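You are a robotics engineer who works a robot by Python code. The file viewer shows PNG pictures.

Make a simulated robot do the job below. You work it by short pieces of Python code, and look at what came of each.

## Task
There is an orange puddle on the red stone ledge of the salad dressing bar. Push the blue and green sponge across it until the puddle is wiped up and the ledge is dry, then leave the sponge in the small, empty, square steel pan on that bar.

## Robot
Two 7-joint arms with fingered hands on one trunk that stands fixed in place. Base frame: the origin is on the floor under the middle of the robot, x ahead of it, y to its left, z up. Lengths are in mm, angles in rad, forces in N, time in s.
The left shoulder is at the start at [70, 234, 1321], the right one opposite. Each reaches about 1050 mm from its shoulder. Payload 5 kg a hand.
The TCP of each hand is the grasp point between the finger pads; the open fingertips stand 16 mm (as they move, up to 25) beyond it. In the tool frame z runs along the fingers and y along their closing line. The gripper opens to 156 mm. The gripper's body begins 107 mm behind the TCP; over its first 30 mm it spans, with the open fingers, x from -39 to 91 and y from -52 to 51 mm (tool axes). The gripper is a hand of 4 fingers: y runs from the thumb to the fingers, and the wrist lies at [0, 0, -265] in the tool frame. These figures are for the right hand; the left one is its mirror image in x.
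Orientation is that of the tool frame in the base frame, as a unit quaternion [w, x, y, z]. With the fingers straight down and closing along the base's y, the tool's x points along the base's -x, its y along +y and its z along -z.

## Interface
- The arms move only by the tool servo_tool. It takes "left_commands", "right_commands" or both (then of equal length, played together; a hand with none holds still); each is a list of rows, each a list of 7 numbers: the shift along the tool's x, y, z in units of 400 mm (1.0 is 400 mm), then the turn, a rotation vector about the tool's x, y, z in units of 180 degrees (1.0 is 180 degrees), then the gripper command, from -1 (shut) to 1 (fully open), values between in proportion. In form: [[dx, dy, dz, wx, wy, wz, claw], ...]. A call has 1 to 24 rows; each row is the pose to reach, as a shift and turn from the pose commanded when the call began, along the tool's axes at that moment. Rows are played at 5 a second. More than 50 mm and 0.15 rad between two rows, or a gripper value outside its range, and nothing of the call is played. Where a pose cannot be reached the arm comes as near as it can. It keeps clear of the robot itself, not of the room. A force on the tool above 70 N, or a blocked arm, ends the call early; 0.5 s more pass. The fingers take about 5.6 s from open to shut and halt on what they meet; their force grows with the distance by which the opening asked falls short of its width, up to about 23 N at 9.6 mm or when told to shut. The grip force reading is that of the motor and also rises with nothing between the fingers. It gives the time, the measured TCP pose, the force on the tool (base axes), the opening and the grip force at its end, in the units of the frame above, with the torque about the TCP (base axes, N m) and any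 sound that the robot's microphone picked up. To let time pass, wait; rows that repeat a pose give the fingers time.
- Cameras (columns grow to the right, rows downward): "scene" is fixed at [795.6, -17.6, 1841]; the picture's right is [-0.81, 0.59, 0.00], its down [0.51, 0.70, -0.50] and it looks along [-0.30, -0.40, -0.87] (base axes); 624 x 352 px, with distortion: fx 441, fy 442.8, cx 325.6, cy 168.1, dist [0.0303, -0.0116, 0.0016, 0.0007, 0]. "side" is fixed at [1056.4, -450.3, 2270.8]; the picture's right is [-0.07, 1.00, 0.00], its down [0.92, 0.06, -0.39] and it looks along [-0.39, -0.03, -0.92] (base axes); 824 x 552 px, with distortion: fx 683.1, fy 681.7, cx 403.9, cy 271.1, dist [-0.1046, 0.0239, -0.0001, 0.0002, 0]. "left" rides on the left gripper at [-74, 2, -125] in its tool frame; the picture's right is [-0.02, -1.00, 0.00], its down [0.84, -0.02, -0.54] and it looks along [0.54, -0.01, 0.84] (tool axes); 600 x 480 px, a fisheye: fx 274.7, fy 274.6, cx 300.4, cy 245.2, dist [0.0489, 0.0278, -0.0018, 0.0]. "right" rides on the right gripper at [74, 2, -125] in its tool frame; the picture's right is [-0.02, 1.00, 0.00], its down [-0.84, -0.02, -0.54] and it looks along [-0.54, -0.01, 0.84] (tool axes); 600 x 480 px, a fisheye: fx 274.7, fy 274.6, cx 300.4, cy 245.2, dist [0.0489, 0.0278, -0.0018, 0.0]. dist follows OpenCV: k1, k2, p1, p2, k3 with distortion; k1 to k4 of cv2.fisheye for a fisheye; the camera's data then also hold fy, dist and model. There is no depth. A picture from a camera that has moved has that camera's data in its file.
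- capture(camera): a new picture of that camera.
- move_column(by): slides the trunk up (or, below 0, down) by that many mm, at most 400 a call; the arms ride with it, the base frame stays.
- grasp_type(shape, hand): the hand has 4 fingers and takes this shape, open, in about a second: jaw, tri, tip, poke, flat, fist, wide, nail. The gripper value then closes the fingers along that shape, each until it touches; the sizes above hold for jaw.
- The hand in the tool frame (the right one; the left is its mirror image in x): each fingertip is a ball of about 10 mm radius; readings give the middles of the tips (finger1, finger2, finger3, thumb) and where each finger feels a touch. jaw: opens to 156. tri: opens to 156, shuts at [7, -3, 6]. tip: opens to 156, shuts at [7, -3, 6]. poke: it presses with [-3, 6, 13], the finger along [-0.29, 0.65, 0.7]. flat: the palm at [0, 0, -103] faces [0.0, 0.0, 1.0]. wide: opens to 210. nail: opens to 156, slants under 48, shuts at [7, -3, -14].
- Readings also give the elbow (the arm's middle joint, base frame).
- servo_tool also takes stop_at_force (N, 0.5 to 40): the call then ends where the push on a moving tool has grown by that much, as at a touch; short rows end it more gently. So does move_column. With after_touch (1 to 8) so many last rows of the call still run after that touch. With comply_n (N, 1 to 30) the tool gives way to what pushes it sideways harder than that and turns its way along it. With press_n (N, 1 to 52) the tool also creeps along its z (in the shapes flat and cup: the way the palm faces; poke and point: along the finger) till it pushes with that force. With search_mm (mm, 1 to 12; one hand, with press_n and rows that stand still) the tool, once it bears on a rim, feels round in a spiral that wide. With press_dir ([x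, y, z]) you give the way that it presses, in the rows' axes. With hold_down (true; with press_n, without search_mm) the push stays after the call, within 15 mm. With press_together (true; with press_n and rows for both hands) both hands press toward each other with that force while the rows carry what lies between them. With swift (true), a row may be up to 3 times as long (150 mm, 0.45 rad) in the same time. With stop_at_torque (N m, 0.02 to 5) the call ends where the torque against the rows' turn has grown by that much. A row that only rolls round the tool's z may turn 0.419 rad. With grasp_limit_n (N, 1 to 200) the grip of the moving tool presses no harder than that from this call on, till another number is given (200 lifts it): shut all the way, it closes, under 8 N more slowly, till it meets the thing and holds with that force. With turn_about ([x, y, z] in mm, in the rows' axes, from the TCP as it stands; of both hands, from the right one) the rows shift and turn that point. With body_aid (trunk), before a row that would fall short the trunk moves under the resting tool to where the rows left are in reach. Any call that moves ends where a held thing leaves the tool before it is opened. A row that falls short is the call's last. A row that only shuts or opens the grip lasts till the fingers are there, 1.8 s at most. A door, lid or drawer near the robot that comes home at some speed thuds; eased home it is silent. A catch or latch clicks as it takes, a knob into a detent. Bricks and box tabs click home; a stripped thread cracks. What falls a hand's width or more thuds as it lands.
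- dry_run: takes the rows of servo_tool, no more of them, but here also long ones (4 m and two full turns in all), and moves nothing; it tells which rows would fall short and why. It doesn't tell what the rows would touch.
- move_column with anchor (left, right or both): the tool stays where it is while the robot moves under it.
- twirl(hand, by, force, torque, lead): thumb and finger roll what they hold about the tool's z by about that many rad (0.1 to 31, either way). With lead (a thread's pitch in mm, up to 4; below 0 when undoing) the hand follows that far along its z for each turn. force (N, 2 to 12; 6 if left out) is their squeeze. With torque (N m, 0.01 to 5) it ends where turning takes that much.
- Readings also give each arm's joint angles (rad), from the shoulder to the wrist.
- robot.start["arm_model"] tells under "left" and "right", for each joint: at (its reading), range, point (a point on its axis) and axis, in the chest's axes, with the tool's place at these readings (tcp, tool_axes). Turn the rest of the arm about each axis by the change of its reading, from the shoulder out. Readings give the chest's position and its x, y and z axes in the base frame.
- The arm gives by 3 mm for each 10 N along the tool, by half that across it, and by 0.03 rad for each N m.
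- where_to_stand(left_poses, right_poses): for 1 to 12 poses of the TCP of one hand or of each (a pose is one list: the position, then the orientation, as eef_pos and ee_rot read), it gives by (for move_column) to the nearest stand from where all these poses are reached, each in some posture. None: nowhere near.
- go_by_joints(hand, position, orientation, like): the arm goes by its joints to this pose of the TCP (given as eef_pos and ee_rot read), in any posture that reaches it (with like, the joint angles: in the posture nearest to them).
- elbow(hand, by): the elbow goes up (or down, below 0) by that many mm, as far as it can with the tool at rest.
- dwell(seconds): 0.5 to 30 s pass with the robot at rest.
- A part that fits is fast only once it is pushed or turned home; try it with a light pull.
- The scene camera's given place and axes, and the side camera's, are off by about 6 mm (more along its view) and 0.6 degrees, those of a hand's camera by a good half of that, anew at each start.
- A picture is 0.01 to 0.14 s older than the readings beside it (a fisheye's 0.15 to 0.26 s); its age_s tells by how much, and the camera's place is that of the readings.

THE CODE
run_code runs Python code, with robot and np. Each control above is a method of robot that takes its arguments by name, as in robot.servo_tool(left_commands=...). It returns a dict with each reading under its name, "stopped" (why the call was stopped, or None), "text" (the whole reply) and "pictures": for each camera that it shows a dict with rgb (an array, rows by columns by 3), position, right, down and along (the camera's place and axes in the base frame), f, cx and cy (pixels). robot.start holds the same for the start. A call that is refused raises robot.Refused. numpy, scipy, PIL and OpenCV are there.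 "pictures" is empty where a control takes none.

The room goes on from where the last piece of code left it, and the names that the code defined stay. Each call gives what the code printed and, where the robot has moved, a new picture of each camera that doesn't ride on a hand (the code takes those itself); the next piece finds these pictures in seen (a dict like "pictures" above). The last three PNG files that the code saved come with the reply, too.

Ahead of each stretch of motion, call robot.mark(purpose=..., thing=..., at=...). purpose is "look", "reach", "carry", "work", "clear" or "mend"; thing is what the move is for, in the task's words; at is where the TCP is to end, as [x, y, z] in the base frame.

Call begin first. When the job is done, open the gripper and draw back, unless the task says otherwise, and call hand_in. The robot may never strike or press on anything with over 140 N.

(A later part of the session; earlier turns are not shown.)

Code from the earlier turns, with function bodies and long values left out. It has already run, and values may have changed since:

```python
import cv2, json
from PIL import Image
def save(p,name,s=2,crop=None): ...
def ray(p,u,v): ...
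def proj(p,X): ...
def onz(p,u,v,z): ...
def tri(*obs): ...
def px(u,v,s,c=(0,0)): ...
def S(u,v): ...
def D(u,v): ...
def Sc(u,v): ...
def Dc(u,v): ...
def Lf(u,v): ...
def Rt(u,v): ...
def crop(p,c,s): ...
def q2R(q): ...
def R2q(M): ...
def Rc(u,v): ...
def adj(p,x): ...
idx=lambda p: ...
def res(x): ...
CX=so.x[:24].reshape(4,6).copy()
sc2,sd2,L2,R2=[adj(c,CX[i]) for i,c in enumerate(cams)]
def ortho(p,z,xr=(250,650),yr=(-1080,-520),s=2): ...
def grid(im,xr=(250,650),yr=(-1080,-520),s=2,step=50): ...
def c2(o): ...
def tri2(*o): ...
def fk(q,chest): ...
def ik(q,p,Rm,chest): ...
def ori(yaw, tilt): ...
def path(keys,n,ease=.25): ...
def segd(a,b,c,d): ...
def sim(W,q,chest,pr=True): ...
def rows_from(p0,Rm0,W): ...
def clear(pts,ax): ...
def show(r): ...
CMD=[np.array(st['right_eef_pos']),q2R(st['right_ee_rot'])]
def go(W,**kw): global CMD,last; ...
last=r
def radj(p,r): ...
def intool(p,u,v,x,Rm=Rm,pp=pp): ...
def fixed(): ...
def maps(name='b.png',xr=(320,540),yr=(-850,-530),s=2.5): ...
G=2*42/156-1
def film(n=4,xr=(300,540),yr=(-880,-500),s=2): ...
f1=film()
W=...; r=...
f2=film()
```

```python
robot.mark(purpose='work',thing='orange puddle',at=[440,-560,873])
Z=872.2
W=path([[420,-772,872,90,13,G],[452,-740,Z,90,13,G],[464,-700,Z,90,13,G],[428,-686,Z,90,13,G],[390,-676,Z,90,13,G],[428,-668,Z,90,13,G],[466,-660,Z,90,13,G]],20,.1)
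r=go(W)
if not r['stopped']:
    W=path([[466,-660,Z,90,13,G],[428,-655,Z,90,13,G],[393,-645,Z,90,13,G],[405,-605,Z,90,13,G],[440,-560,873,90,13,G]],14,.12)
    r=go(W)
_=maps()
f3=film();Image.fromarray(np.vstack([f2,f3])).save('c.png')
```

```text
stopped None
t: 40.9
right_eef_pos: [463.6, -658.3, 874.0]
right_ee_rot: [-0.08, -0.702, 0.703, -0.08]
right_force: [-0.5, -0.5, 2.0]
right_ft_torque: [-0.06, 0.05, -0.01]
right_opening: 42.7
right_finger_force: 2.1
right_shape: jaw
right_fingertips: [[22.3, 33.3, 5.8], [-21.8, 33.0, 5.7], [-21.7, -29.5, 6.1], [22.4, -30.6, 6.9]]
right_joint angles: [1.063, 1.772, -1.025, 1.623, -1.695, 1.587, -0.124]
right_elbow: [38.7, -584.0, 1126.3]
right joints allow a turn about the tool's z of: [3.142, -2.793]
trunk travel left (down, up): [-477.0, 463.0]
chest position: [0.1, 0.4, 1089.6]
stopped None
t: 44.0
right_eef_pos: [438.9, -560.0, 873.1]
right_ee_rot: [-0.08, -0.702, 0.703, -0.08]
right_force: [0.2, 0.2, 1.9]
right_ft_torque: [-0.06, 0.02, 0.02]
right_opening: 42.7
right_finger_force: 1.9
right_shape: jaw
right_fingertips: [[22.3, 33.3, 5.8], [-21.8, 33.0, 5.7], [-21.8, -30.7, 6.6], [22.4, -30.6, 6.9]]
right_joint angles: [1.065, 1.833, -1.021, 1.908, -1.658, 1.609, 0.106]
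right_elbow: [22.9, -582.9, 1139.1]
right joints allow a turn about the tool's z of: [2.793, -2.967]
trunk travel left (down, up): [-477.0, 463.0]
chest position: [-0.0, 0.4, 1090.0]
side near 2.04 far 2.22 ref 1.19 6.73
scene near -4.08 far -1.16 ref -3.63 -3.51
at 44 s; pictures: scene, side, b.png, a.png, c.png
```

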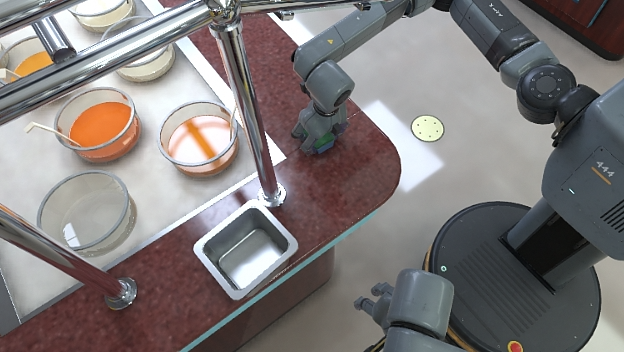

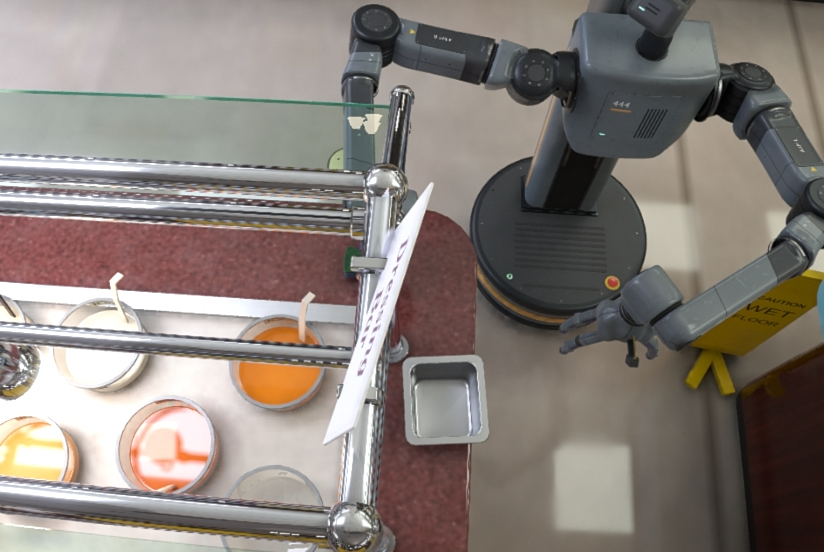

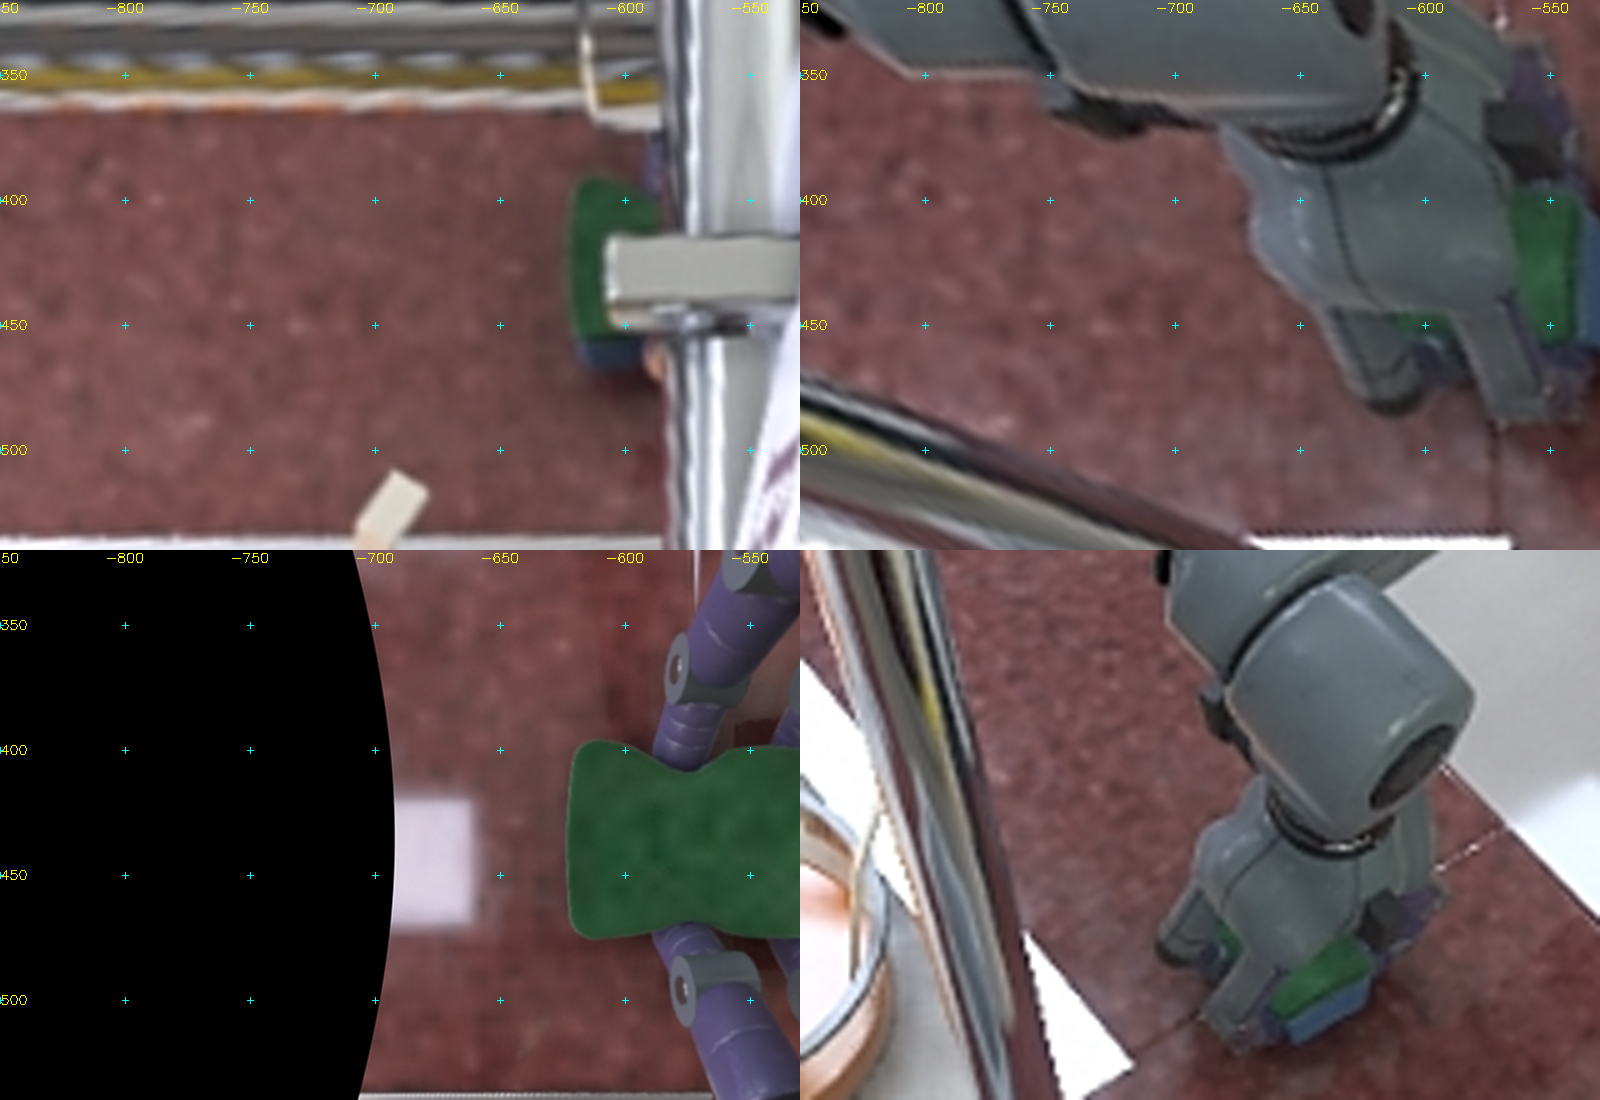

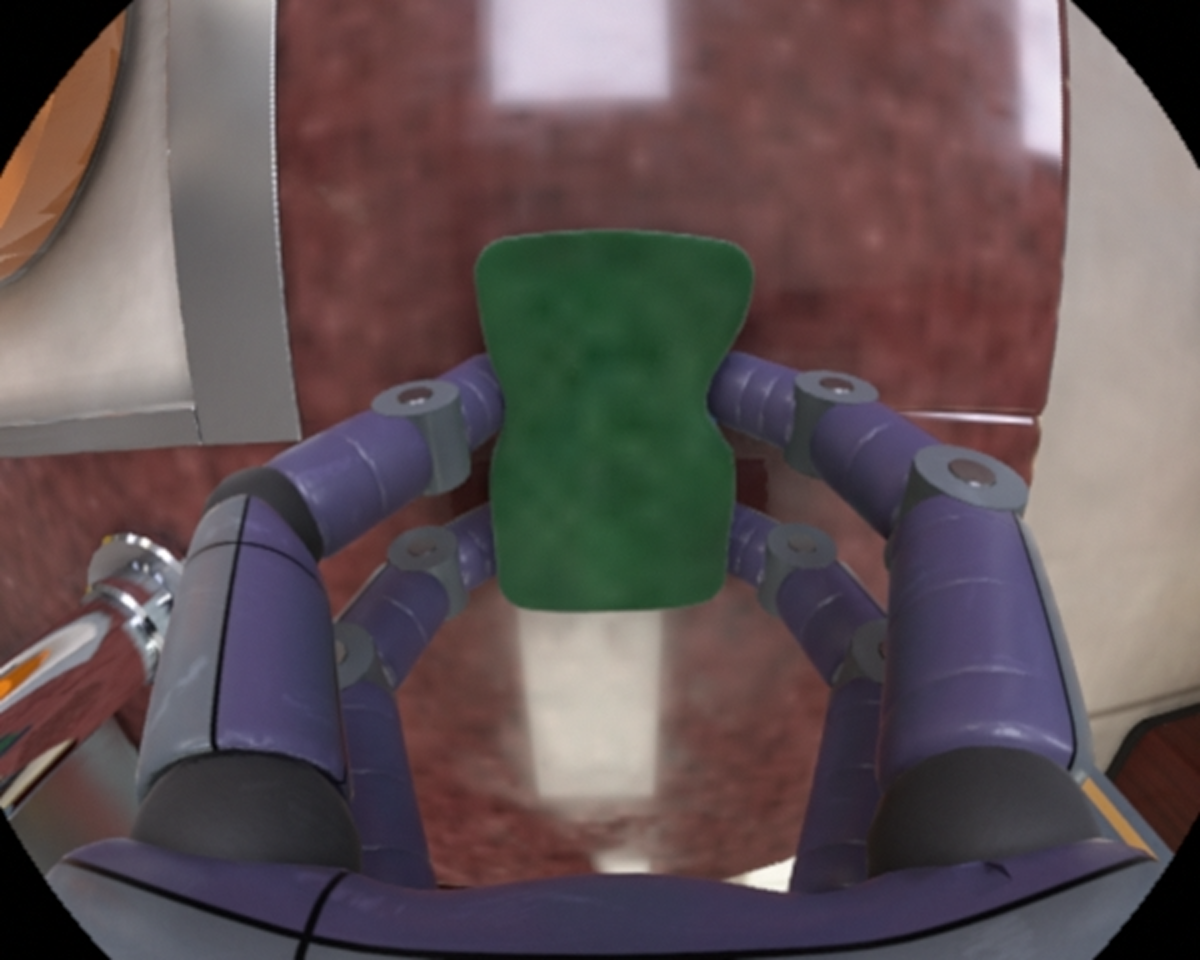

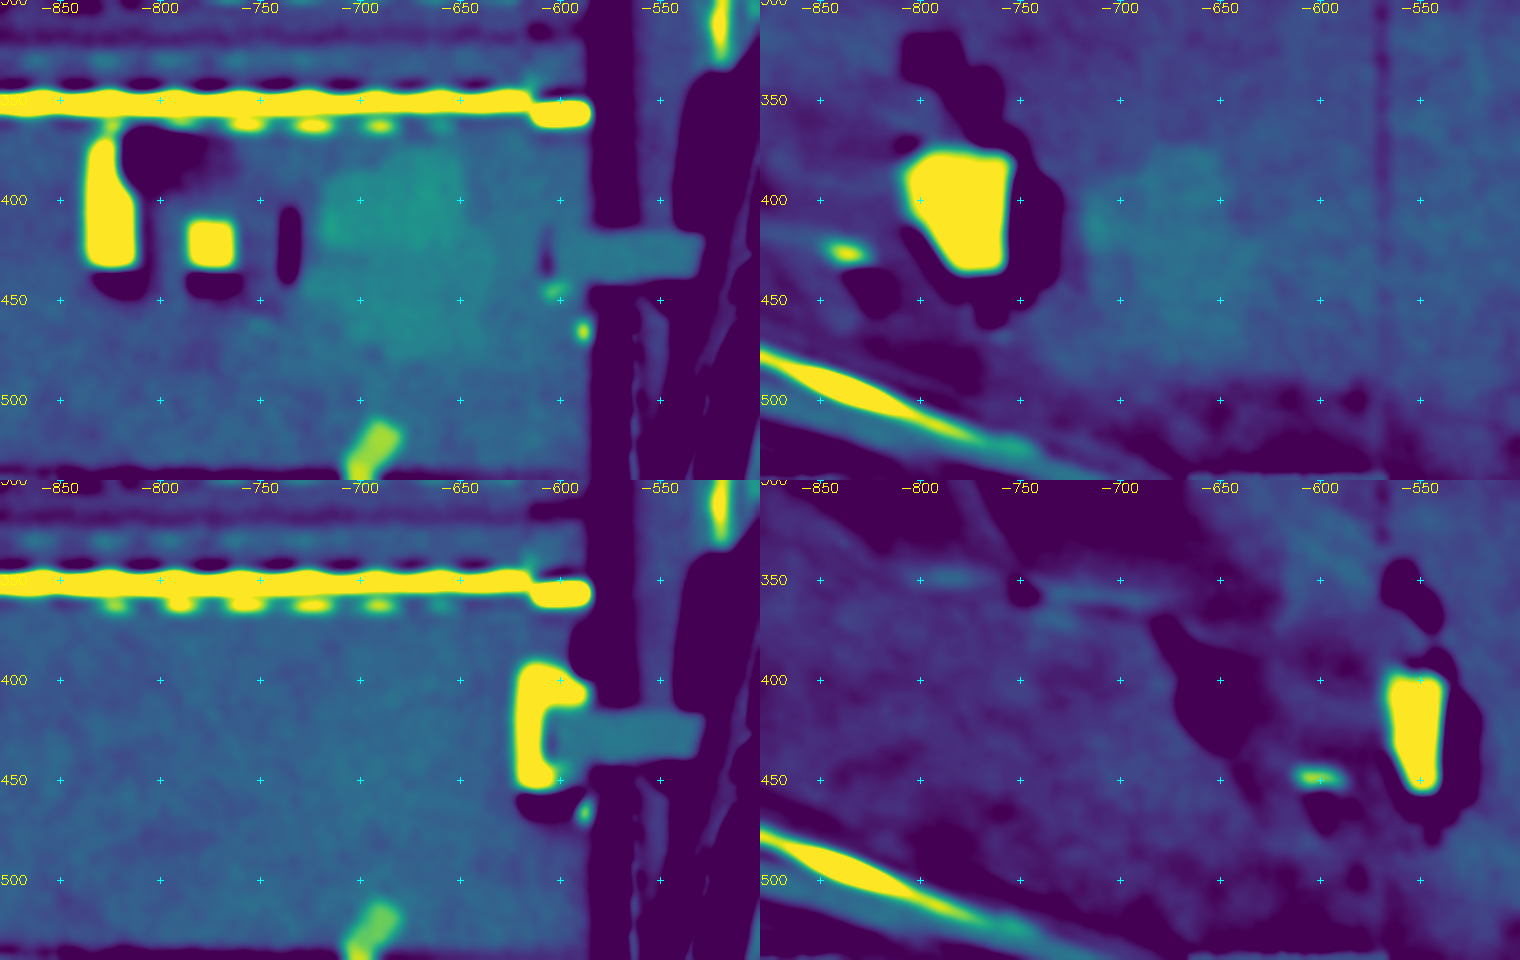

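```python
h=_[2];Rm=q2R(last['right_ee_rot']);pp=np.array(last['right_eef_pos'])
print('dip',intool(h,835,383,33,Rm,pp),intool(h,878,392,33,Rm,pp),intool(h,371,405,33,Rm,pp))
print('pip',intool(h,971,471,35,Rm,pp),intool(h,1028,495,35,Rm,pp),intool(h,203,512,33,Rm,pp))
c=np.array([onz(h,*px(u,v,2),879) for u,v in[(610,230),(610,611),(476,270),(754,270),(498,570),(725,570)]]);print(c-pp)
WE=path([[440,-560,873,90,13,G],[448,-520,897,90,13,G],[485,-425,935,92,13,G],[580,-366,997,94,13,G],[680,-364,1006,96,13,G],[750.3,-371.5,1000,96,13,G]],18,.25)
q=sim(WE,last['right_joint angles'],np.array(last['chest position']))
q=sim(np.array([[750.3,-371.5,940,96,10,G],[750.3,-371.5,880,96,6,G]]),q,np.array(last['chest position']))
print(robot.dry_run(right_commands=rows_from(*CMD,WE))['text'])
```

```text
dip [ 33.   48.3 -19.6] [ 33.   56.6 -23.8] [ 33.  -45.7 -28.9]
pip [ 35.   55.9 -59.3] [ 35.   62.4 -66.2] [ 33.  -60.5 -65.4]
[[ -1.571 -59.886   5.9  ]
 [ -0.856  38.597   5.9  ]
 [ 29.61  -51.684   5.9  ]
 [-35.242 -51.299   5.9  ]
 [ 29.287  25.511   5.9  ]
 [-32.175  26.423   5.9  ]]
[ 441. -554.  877.   90.   13.] el [  25. -580. 1134.] wr [ 441. -495. 1135.] [ 1.07  1.82 -1.01  1.91 -1.66  1.62  0.11] 0.0 {'glass': 65, 'garm': 106, 'post': 113}
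[ 443. -543.  884.   90.   13.] el [  30. -581. 1132.] wr [ 443. -483. 1142.] [ 1.07  1.8  -0.99  1.92 -1.66  1.65  0.14] 0.0 {'glass': 61, 'garm': 99, 'post': 108}
[ 447. -525.  894.   90.   13.] el [  40. -583. 1127.] wr [ 447. -466. 1152.] [ 1.08  1.77 -0.96  1.94 -1.66  1.7   0.18] 0.0 {'glass': 57, 'garm': 91, 'post': 100}
[ 453. -500.  905.   90.   13.] el [  57. -584. 1119.] wr [ 453. -441. 1163.] [ 1.09  1.72 -0.93  1.95 -1.67  1.76  0.23] 0.0 {'glass': 54, 'garm': 83, 'post': 87}
[ 463. -470.  916.   91.   13.] el [  81. -585. 1107.] wr [ 462. -411. 1174.] [ 1.11  1.64 -0.89  1.97 -1.68  1.83  0.29] 0.0 {'glass': 56, 'garm': 80, 'post': 75}
[ 475. -442.  926.   92.   13.] el [ 111. -583. 1094.] wr [ 473. -382. 1184.] [ 1.12  1.54 -0.86  1.96 -1.7   1.9   0.34] 0.0 {'glass': 61, 'garm': 82, 'post': 68}
[ 489. -420.  939.   92.   13.] el [ 141. -578. 1082.] wr [ 487. -361. 1196.] [ 1.15  1.44 -0.84  1.93 -1.73  1.97  0.37] 0.0 {'glass': 68, 'garm': 87, 'post': 64}
[ 508. -400.  956.   93.   13.] el [ 174. -570. 1081.] wr [ 506. -341. 1214.] [ 1.3   1.35 -0.96  1.88 -1.74  2.01  0.39] 0.013 {'glass': 70, 'garm': 88, 'post': 62}
[ 532. -382.  975.   93.   13.] el [ 203. -560. 1100.] wr [ 529. -323. 1232.] [ 1.55  1.27 -1.2   1.8  -1.71  2.01  0.4 ] 0.014 {'glass': 55, 'garm': 79, 'post': 61}
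[ 559. -370.  990.   94.   13.] el [ 228. -547. 1117.] wr [ 555. -311. 1248.] [ 1.69  1.19 -1.33  1.71 -1.7   2.01  0.4 ] 0.005 {'glass': 47, 'garm': 66, 'post': 59}
[ 586. -366.  998.   94.   13.] el [ 250. -535. 1124.] wr [ 582. -306. 1256.] [ 1.72  1.12 -1.35  1.61 -1.71  2.01  0.36] 0.0 {'glass': 49, 'garm': 67, 'post': 50}
[ 617. -365. 1002.   95.   13.] el [ 271. -521. 1128.] wr [ 612. -306. 1260.] [ 1.72  1.04 -1.36  1.51 -1.74  2.    0.31] 0.0 {'glass': 52, 'garm': 71, 'post': 39}
[ 649. -364. 1005.   96.   13.] el [ 292. -504. 1133.] wr [ 644. -305. 1263.] [ 1.73  0.97 -1.37  1.38 -1.77  1.98  0.25] 0.0 {'glass': 56, 'garm': 75, 'post': 30}
[ 682. -364. 1006.   96.   13.] el [ 313. -485. 1138.] wr [ 676. -305. 1264.] [ 1.74  0.89 -1.38  1.25 -1.8   1.96  0.19] 0.0 {'glass': 59, 'garm': 79, 'post': 23}
[ 709. -366. 1005.   96.   13.] el [ 329. -466. 1142.] wr [ 703. -307. 1263.] [ 1.74  0.81 -1.39  1.13 -1.83  1.94  0.14] 0.0 {'glass': 61, 'garm': 82, 'post': 19}
[ 730. -368. 1003.   96.   13.] el [ 341. -451. 1145.] wr [ 724. -309. 1261.] [ 1.75  0.76 -1.4   1.03 -1.85  1.92  0.09] 0.0 {'glass': 66, 'garm': 84, 'post': 17}
[ 744. -370. 1001.   96.   13.] el [ 349. -441. 1146.] wr [ 737. -311. 1259.] [ 1.75  0.72 -1.4   0.96 -1.86  1.9   0.06] 0.0 {'glass': 72, 'garm': 88, 'post': 17}
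[ 750. -372. 1000.   96.   13.] el [ 353. -435. 1147.] wr [ 744. -312. 1258.] [ 1.75  0.7  -1.4   0.92 -1.87  1.9   0.04] 0.0 {'glass': 75, 'garm': 90, 'post': 17}
[ 750. -372.  940.   96.   10.] el [ 348. -449. 1120.] wr [ 745. -326. 1201.] [ 1.66  0.75 -1.4   0.97 -1.83  1.81  0.07] 0.0 {'glass': 92, 'garm': 110, 'post': 3}
[ 750. -372.  880.   96.    6.] el [ 342. -458. 1093.] wr [ 747. -344. 1143.] [ 1.56  0.78 -1.38  0.98 -1.78  1.72  0.07] 0.0 {'glass': 112, 'garm': 132, 'post': -11}
every row is in reach
right fingertips at the last pose, as now bent (base frame): [[719.0, -397.0, 999.0], [714.0, -354.0, 989.0], [778.0, -348.0, 989.0], [783.0, -391.0, 998.0]]
at 44 s; pictures: scene, side
```

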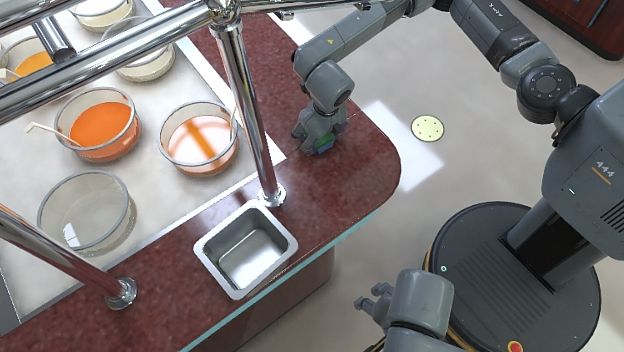

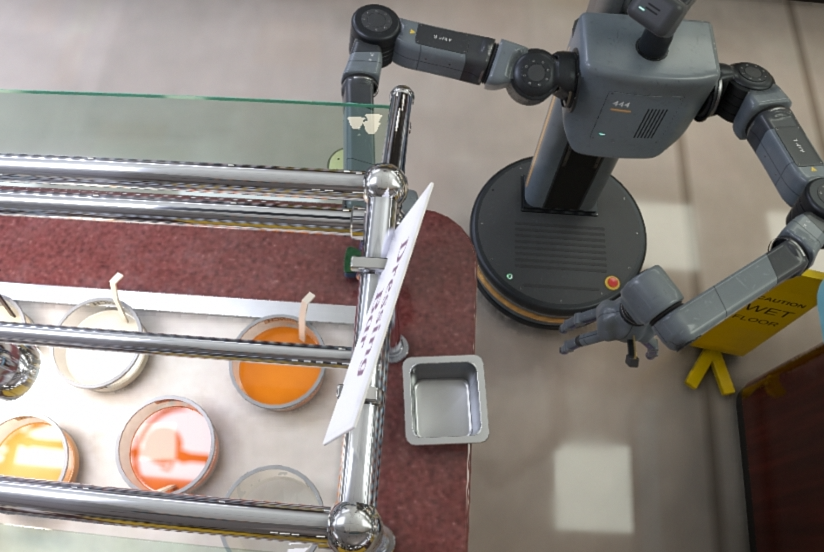

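```python
a,b=fixed()
pts,ax,T=fk(last['right_joint angles'],np.array(last['chest position']))
fe=pts[4]+ax[4]*((pts[5]-pts[4])@ax[4]);side=(fe-pts[5])/np.linalg.norm(fe-pts[5])
c=(320,50,420,190);s=8;im=crop(b,c,s)
for t in np.linspace(0,1,11):
    for o,col in((0,(255,0,0)),(30,(255,255,0)),(-30,(255,255,0)),(50,(0,0,255))):
        u,v=proj(b,pts[4]+t*(fe-pts[4])+o*side)[0];cv2.circle(im,(int((u-c[0]+.5)*s),int((v-c[1]+.5)*s)),4,col,-1)
Image.fromarray(im).save('a.png')
ims=[]
for p in(a,R2):
    im=cv2.resize(np.ascontiguousarray(p['rgb']),None,fx=2,fy=2,interpolation=cv2.INTER_CUBIC)
    for z in range(860,1400,60):
        for an in range(0,360,30):
            u,v=proj(p,[625+19*np.cos(np.radians(an)),-496+19*np.sin(np.radians(an)),z])[0];cv2.circle(im,(int(2*u+1),int(2*v+1)),1,(0,255,0),-1)
    ims.append(im)
Image.fromarray(np.hstack([ims[0][:500,300:700],ims[1][460:960,300:700]])).resize((1600,1000)).save('b.png')
WE=path([[440,-560,873,90,13,G],[447,-520,894,90,12.5,G],[485,-415,925,92,11,G],[580,-350,988,94,10,G],[680,-352,1000,96,11,G],[750.3,-369,994,96,12,G]],18,.25)
q=sim(WE,last['right_joint angles'],np.array(last['chest position']))
q=sim(np.array([[751,-376,940,96,12,G],[751,-377,880,96,12,G]]),q,np.array(last['chest position']))
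print(robot.dry_run(right_commands=rows_from(*CMD,WE))['text'])
```

```text
[ 441. -554.  877.   90.   13.] el [  25. -580. 1134.] wr [ 441. -495. 1134.] [ 1.07  1.82 -1.01  1.91 -1.66  1.62  0.11] 0.0 {'glass': 65, 'garm': 106, 'post': 113}
[ 443. -542.  884.   90.   13.] el [  30. -581. 1132.] wr [ 443. -483. 1142.] [ 1.07  1.81 -0.99  1.92 -1.66  1.65  0.14] 0.0 {'glass': 62, 'garm': 100, 'post': 109}
[ 446. -523.  893.   90.   13.] el [  39. -583. 1127.] wr [ 446. -466. 1151.] [ 1.08  1.77 -0.97  1.94 -1.65  1.69  0.18] 0.0 {'glass': 58, 'garm': 92, 'post': 100}
[ 453. -497.  902.   90.   12.] el [  56. -584. 1119.] wr [ 453. -441. 1160.] [ 1.09  1.72 -0.94  1.96 -1.65  1.74  0.23] 0.0 {'glass': 57, 'garm': 85, 'post': 87}
[ 462. -464.  910.   91.   12.] el [  80. -585. 1108.] wr [ 462. -411. 1169.] [ 1.1   1.64 -0.91  1.97 -1.66  1.8   0.3 ] 0.0 {'glass': 60, 'garm': 84, 'post': 75}
[ 474. -435.  917.   91.   11.] el [ 108. -584. 1095.] wr [ 473. -383. 1177.] [ 1.12  1.55 -0.88  1.97 -1.68  1.86  0.35] 0.0 {'glass': 66, 'garm': 87, 'post': 67}
[ 488. -411.  927.   92.   11.] el [ 138. -579. 1082.] wr [ 486. -361. 1187.] [ 1.14  1.45 -0.86  1.94 -1.7   1.92  0.38] 0.0 {'glass': 73, 'garm': 93, 'post': 64}
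[ 507. -389.  943.   93.   11.] el [ 174. -570. 1070.] wr [ 505. -340. 1204.] [ 1.18  1.34 -0.85  1.89 -1.73  2.    0.41] 0.0 {'glass': 81, 'garm': 99, 'post': 62}
[ 531. -369.  962.   93.   10.] el [ 205. -559. 1083.] wr [ 528. -321. 1223.] [ 1.4   1.26 -1.04  1.82 -1.71  2.01  0.43] 0.008 {'glass': 72, 'garm': 95, 'post': 63}
[ 557. -354.  979.   94.   10.] el [ 232. -546. 1100.] wr [ 554. -308. 1240.] [ 1.55  1.18 -1.19  1.72 -1.69  2.01  0.42] 0.004 {'glass': 64, 'garm': 83, 'post': 60}
[ 584. -350.  989.   94.   10.] el [ 254. -534. 1108.] wr [ 581. -304. 1250.] [ 1.61  1.11 -1.24  1.62 -1.7   2.01  0.39] 0.001 {'glass': 64, 'garm': 82, 'post': 51}
[ 615. -350.  995.   95.   10.] el [ 275. -519. 1112.] wr [ 611. -304. 1255.] [ 1.63  1.04 -1.25  1.51 -1.74  2.01  0.33] 0.0 {'glass': 68, 'garm': 86, 'post': 40}
[ 649. -351.  999.   96.   11.] el [ 297. -502. 1118.] wr [ 644. -303. 1259.] [ 1.65  0.95 -1.26  1.39 -1.79  2.    0.26] 0.0 {'glass': 72, 'garm': 91, 'post': 31}
[ 682. -352. 1000.   96.   11.] el [ 318. -482. 1123.] wr [ 677. -302. 1260.] [ 1.67  0.87 -1.28  1.26 -1.83  1.98  0.2 ] 0.0 {'glass': 75, 'garm': 95, 'post': 25}
[ 710. -356.  999.   96.   11.] el [ 333. -464. 1128.] wr [ 704. -305. 1258.] [ 1.68  0.81 -1.29  1.13 -1.86  1.96  0.14] 0.0 {'glass': 76, 'garm': 96, 'post': 20}
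[ 730. -362.  997.   96.   12.] el [ 345. -451. 1131.] wr [ 725. -309. 1256.] [ 1.69  0.75 -1.3   1.03 -1.89  1.94  0.09] 0.0 {'glass': 79, 'garm': 98, 'post': 17}
[ 744. -367.  995.   96.   12.] el [ 352. -441. 1134.] wr [ 738. -313. 1254.] [ 1.69  0.72 -1.31  0.96 -1.91  1.92  0.06] 0.0 {'glass': 83, 'garm': 100, 'post': 15}
[ 750. -369.  994.   96.   12.] el [ 355. -435. 1135.] wr [ 745. -314. 1253.] [ 1.7   0.7  -1.32  0.93 -1.92  1.91  0.04] 0.0 {'glass': 85, 'garm': 101, 'post': 15}
[ 751. -376.  940.   96.   12.] el [ 349. -447. 1112.] wr [ 745. -321. 1199.] [ 1.62  0.74 -1.33  0.98 -1.91  1.84  0.07] 0.0 {'glass': 100, 'garm': 118, 'post': 7}
[ 751. -377.  880.   96.   12.] el [ 345. -454. 1088.] wr [ 745. -322. 1139.] [ 1.54  0.77 -1.34  1.02 -1.91  1.76  0.1 ] 0.0 {'glass': 118, 'garm': 138, 'post': 4}
every row is in reach
right fingertips at the last pose, as now bent (base frame): [[719.0, -394.0, 993.0], [714.0, -352.0, 984.0], [778.0, -345.0, 984.0], [783.0, -388.0, 992.0]]
at 44 s; pictures: scene, side, a.png, b.png
```

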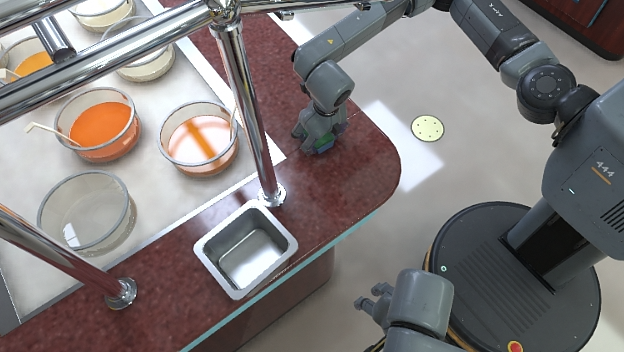

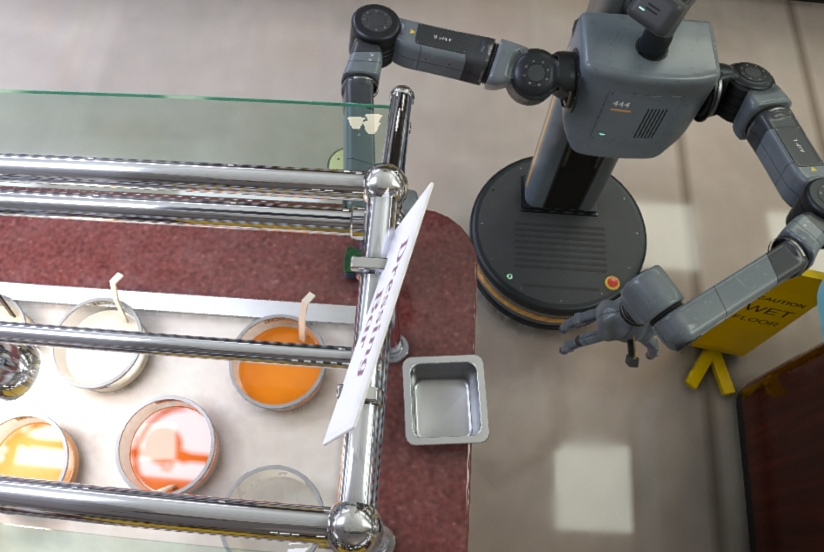

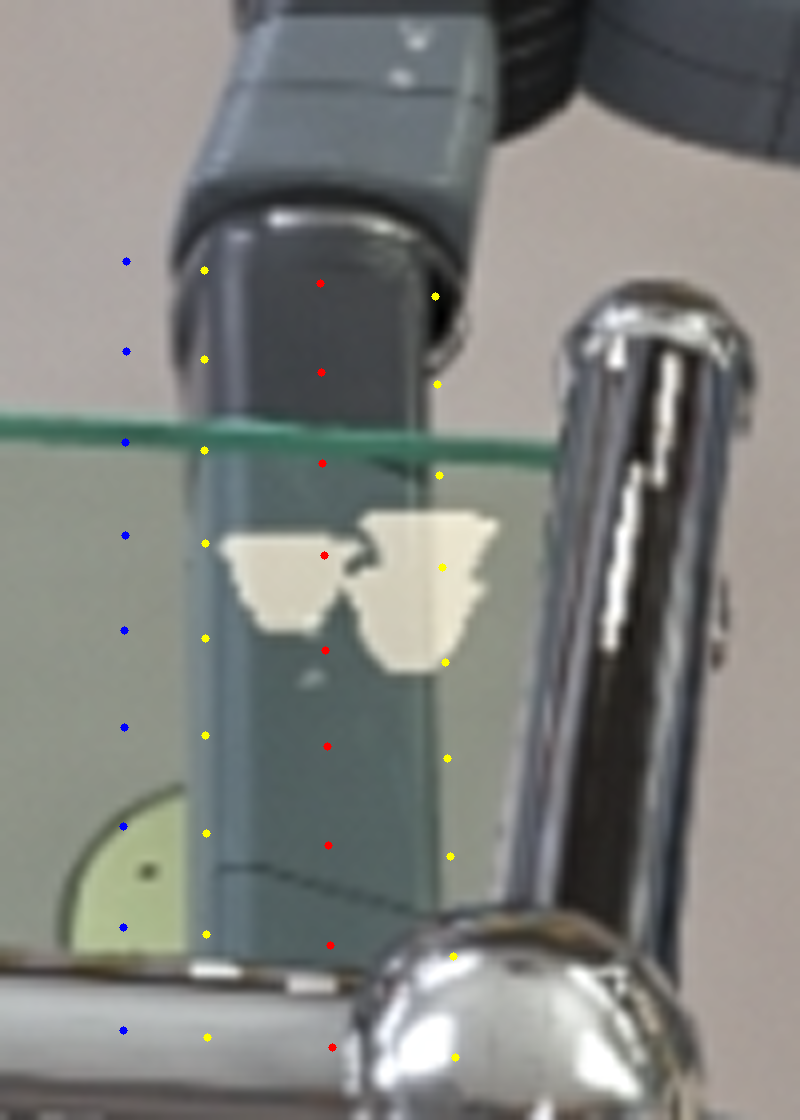

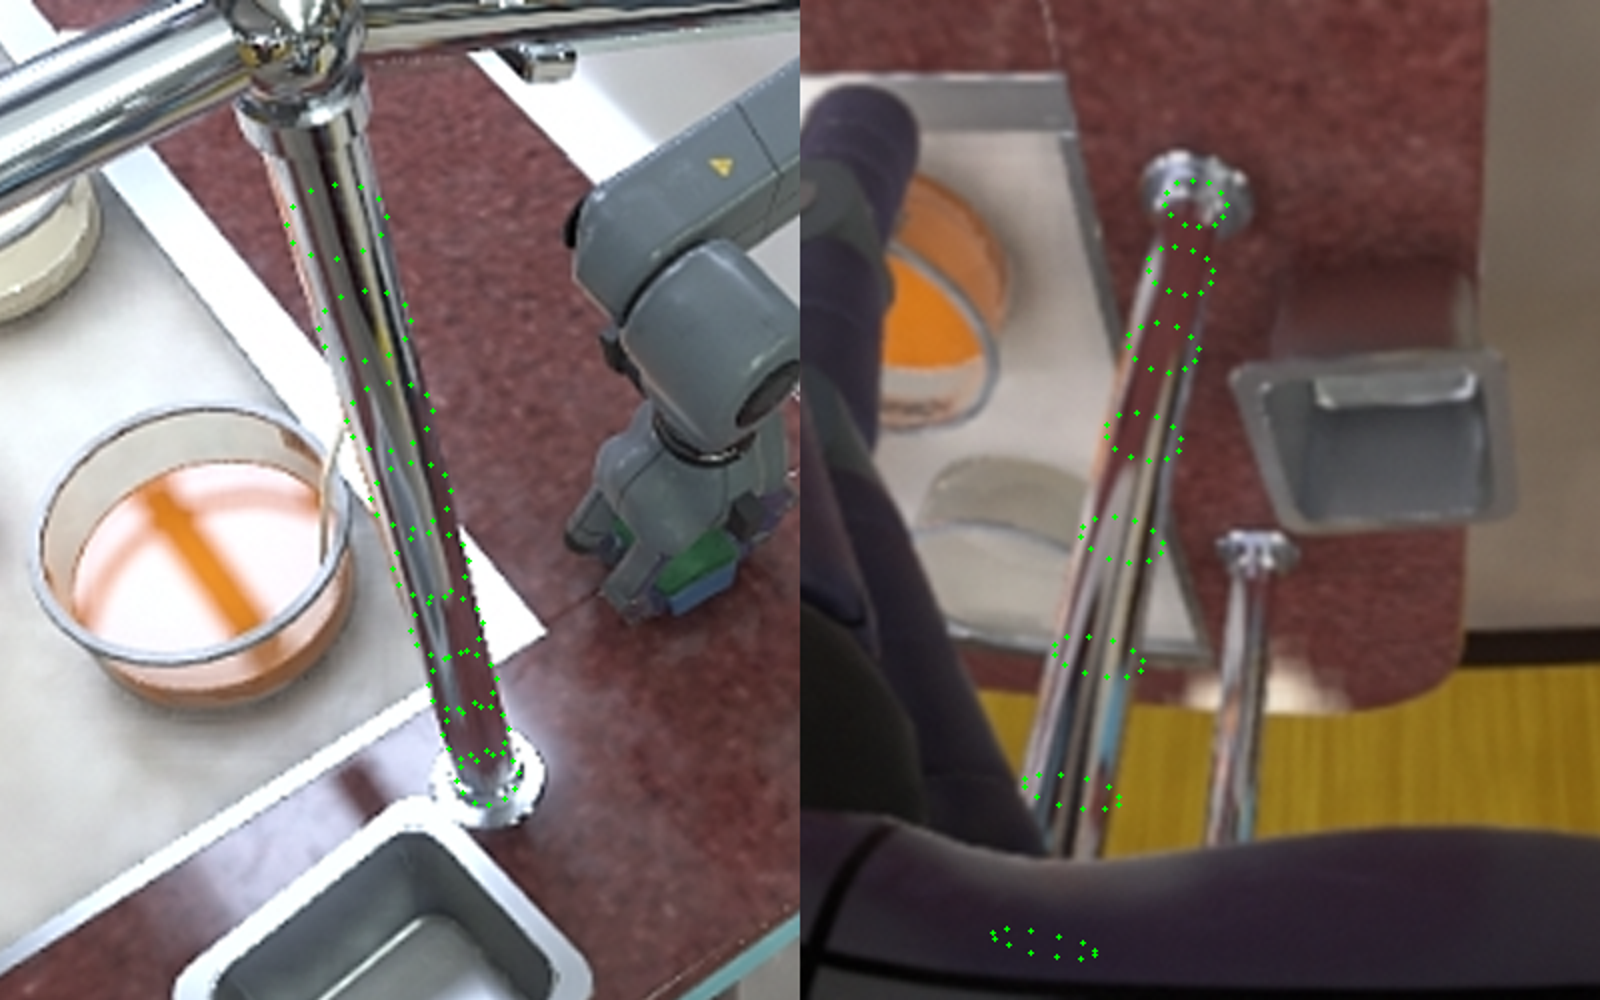

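```python
robot.mark(purpose='carry',thing='blue and green sponge',at=[750.3,-369,994])
r=go(WE)
pts,ax,T=fk(last['right_joint angles'],np.array(last['chest position']));print(clear(pts,ax))
a,b,h=maps(xr=(280,580),yr=(-850,-420),s=1.8)
xr,yr=(640,860),(-490,-270)
Image.fromarray(grid(ortho(h,949,xr,yr,4),xr,yr,4)).save('c.png')
```

```text
stopped None
t: 48.1
right_eef_pos: [749.5, -369.4, 994.7]
right_ee_rot: [0.07, 0.738, -0.667, 0.078]
right_force: [-0.6, -0.5, 0.2]
right_ft_torque: [0.01, 0.0, 0.0]
right_opening: 42.7
right_finger_force: 1.8
right_shape: jaw
right_fingertips: [[22.3, 33.3, 5.8], [-21.8, 33.0, 5.7], [-21.8, -30.7, 6.6], [22.4, -30.6, 6.9]]
right_joint angles: [1.751, 0.716, -1.424, 0.939, -1.836, 1.88, 0.061]
right_elbow: [348.4, -439.2, 1148.0]
right joints allow a turn about the tool's z of: [2.967, -2.967]
trunk travel left (down, up): [-477.0, 463.0]
chest position: [1.1, 0.6, 1090.6]
{'glass': 73, 'garm': 88, 'post': 14}
at 48 s; pictures: scene, side, b.png, a.png, c.png
```

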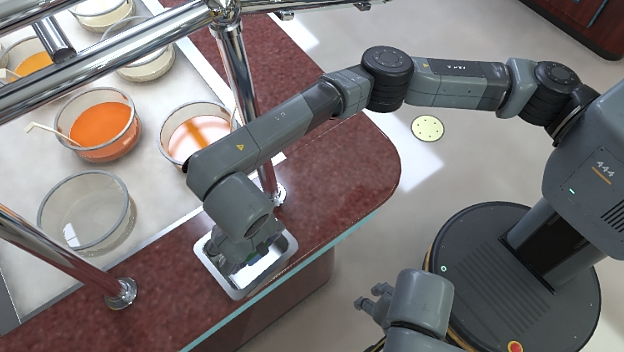

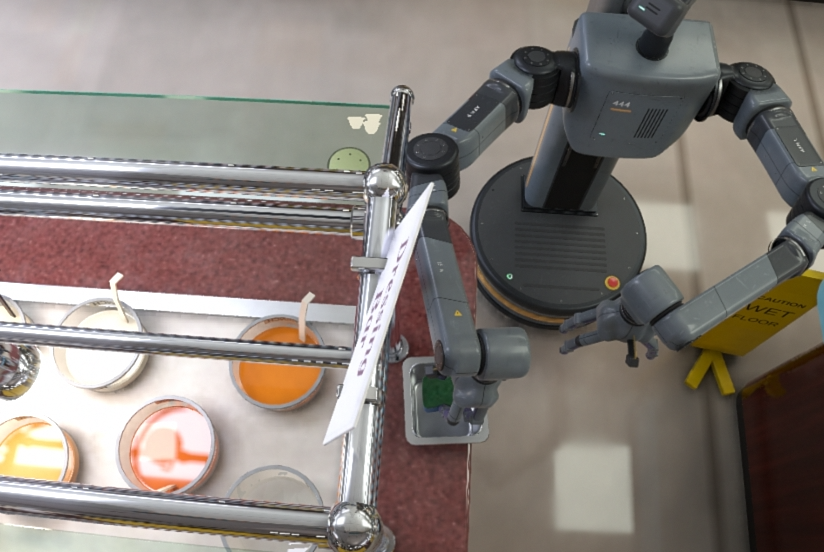

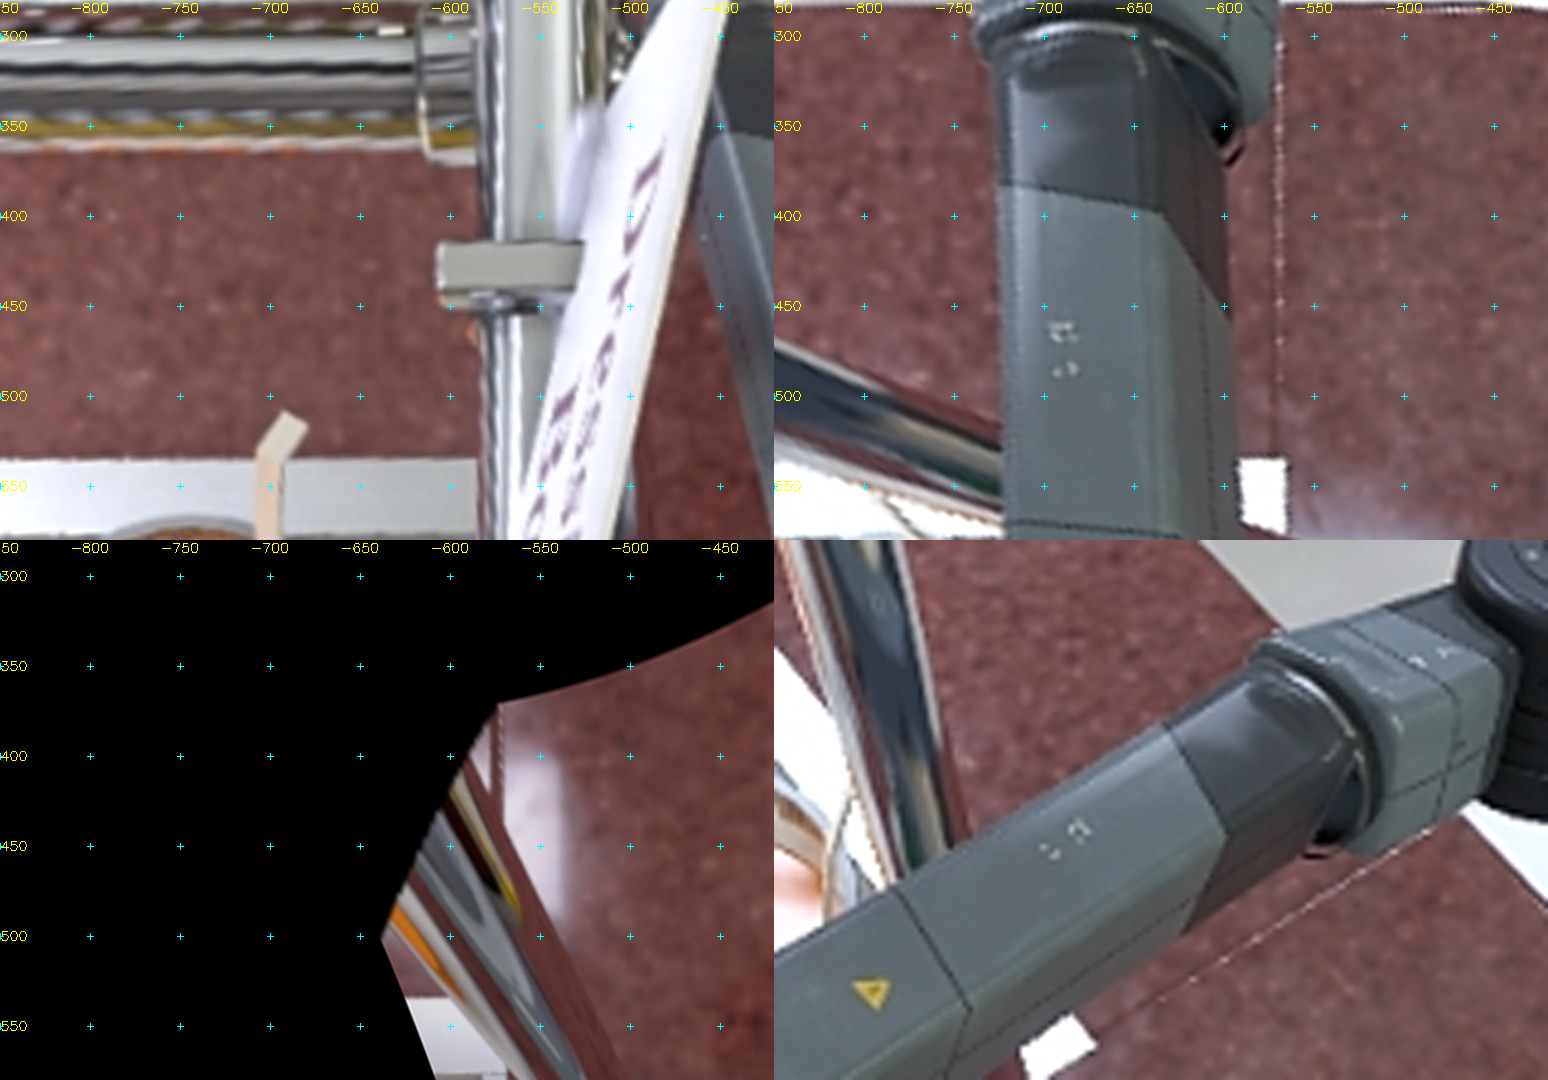

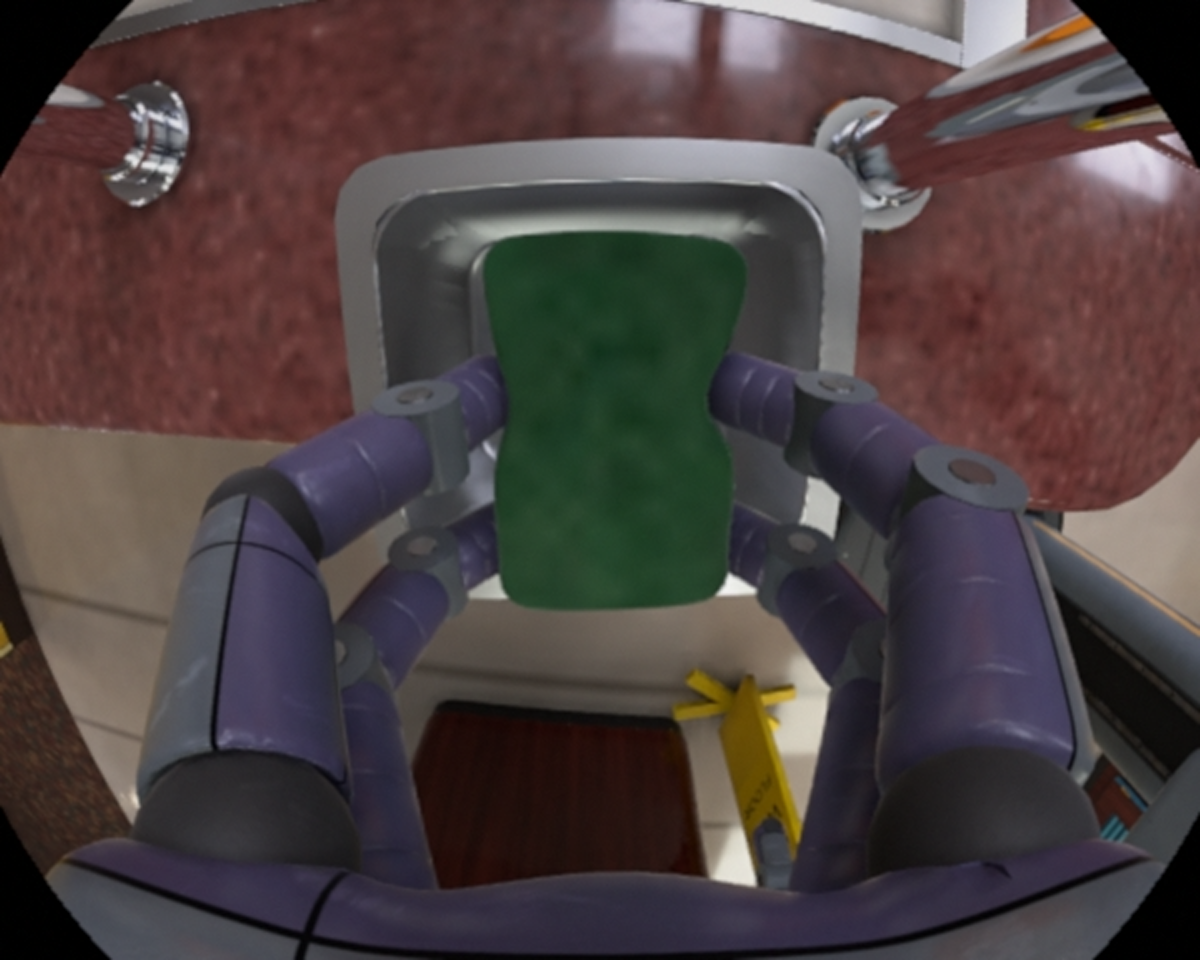

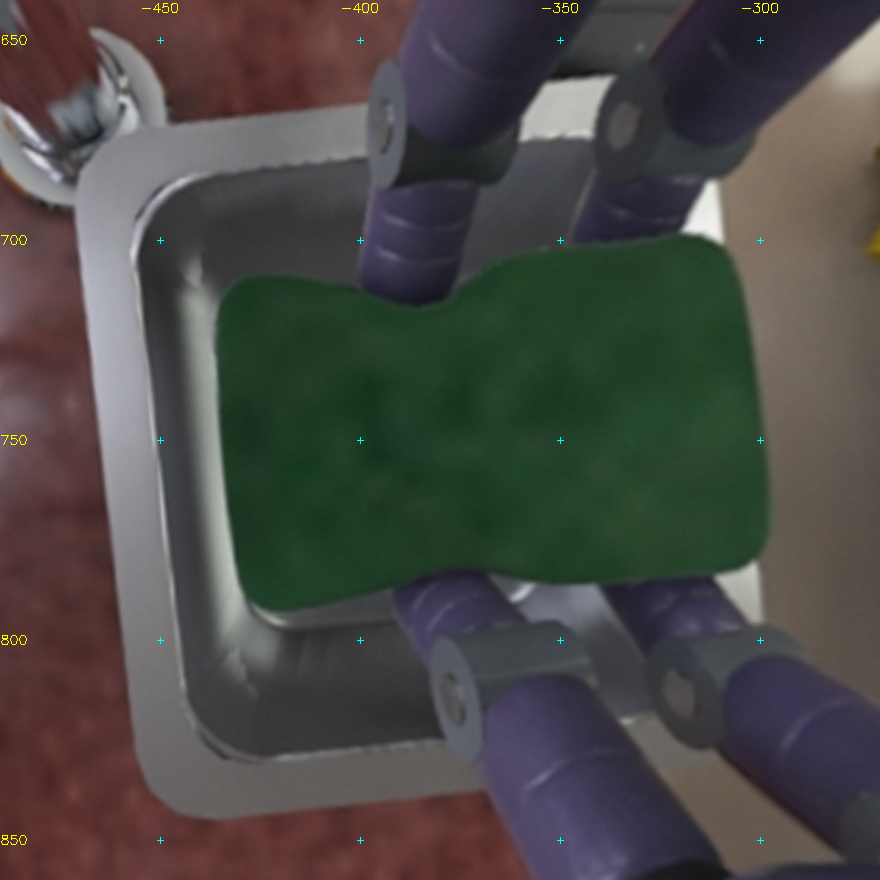

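```python
robot.mark(purpose='carry',thing='blue and green sponge',at=[753,-378,879])
W=path([[750.3,-369,994,96,12,G],[752.8,-375,968,96,12,G],[753.2,-377.5,915,96,12,G]],7,.3)
r=go(W)
pts,ax,T=fk(last['right_joint angles'],np.array(last['chest position']));print(clear(pts,ax))
if not r['stopped'] and np.linalg.norm(r['right_force'])<2.5 and clear(pts,ax)['post']>-5:
    r=go(path([[753.2,-377.5,915,96,12,G],[753.2,-378,878,96,12,G]],6,.2),stop_at_force=3)
h=radj(robot.capture(camera='right')['pictures']['right'],last);save(h,'a.png',2)
a,b=fixed();Image.fromarray(np.hstack([crop(a,(175,180,315,320),6),crop(b,(385,325,525,465),6)])).save('b.png')
```

```text
stopped None
t: 49.9
right_eef_pos: [752.8, -377.9, 914.7]
right_ee_rot: [0.069, 0.737, -0.667, 0.079]
right_force: [-0.2, -0.1, -1.5]
right_ft_torque: [-0.01, 0.03, 0.04]
right_opening: 42.7
right_finger_force: 2.0
right_shape: jaw
right_fingertips: [[22.3, 33.3, 5.8], [-21.8, 33.0, 5.7], [-21.8, -30.7, 6.6], [22.4, -30.6, 6.9]]
right_joint angles: [1.641, 0.759, -1.44, 0.997, -1.84, 1.77, 0.094]
right_elbow: [343.2, -450.2, 1114.6]
right joints allow a turn about the tool's z of: [2.967, -2.967]
trunk travel left (down, up): [-477.0, 463.0]
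chest position: [1.2, 0.6, 1090.6]
{'glass': 95, 'garm': 114, 'post': 6}
stopped stopped in row 6 (right hand): the force on the tool changed by as much as was asked; the commanded pose now lies on the row's line, as far along as the tool got
t: 51.9
right_eef_pos: [752.1, -379.4, 888.1]
right_ee_rot: [0.069, 0.737, -0.667, 0.079]
right_force: [1.2, -0.5, -2.7]
right_ft_torque: [0.0, 0.03, -0.06]
right_opening: 42.2
right_finger_force: 1.3
right_shape: jaw
right_fingertips: [[22.3, 33.3, 5.8], [-21.8, 31.8, 4.7], [-21.8, -30.7, 6.6], [21.9, -29.8, 7.8]]
right_touch: [[21.5, 71.4, -51.7], [-21.9, 72.1, -51.3], [-22.6, -71.2, -51.1], [21.7, -73.0, -52.0]]
right_joint angles: [1.604, 0.768, -1.443, 1.007, -1.843, 1.731, 0.105]
right_elbow: [343.6, -451.8, 1103.7]
right joints allow a turn about the tool's z of: [2.967, -2.967]
trunk travel left (down, up): [-477.0, 463.0]
chest position: [1.3, 0.6, 1090.5]
stopped in row 6 (right hand): the force on the tool changed by as much as was asked; the commanded pose now lies on the row's line, as far along as the tool got
at 52 s; pictures: scene, side, a.png, b.png
```

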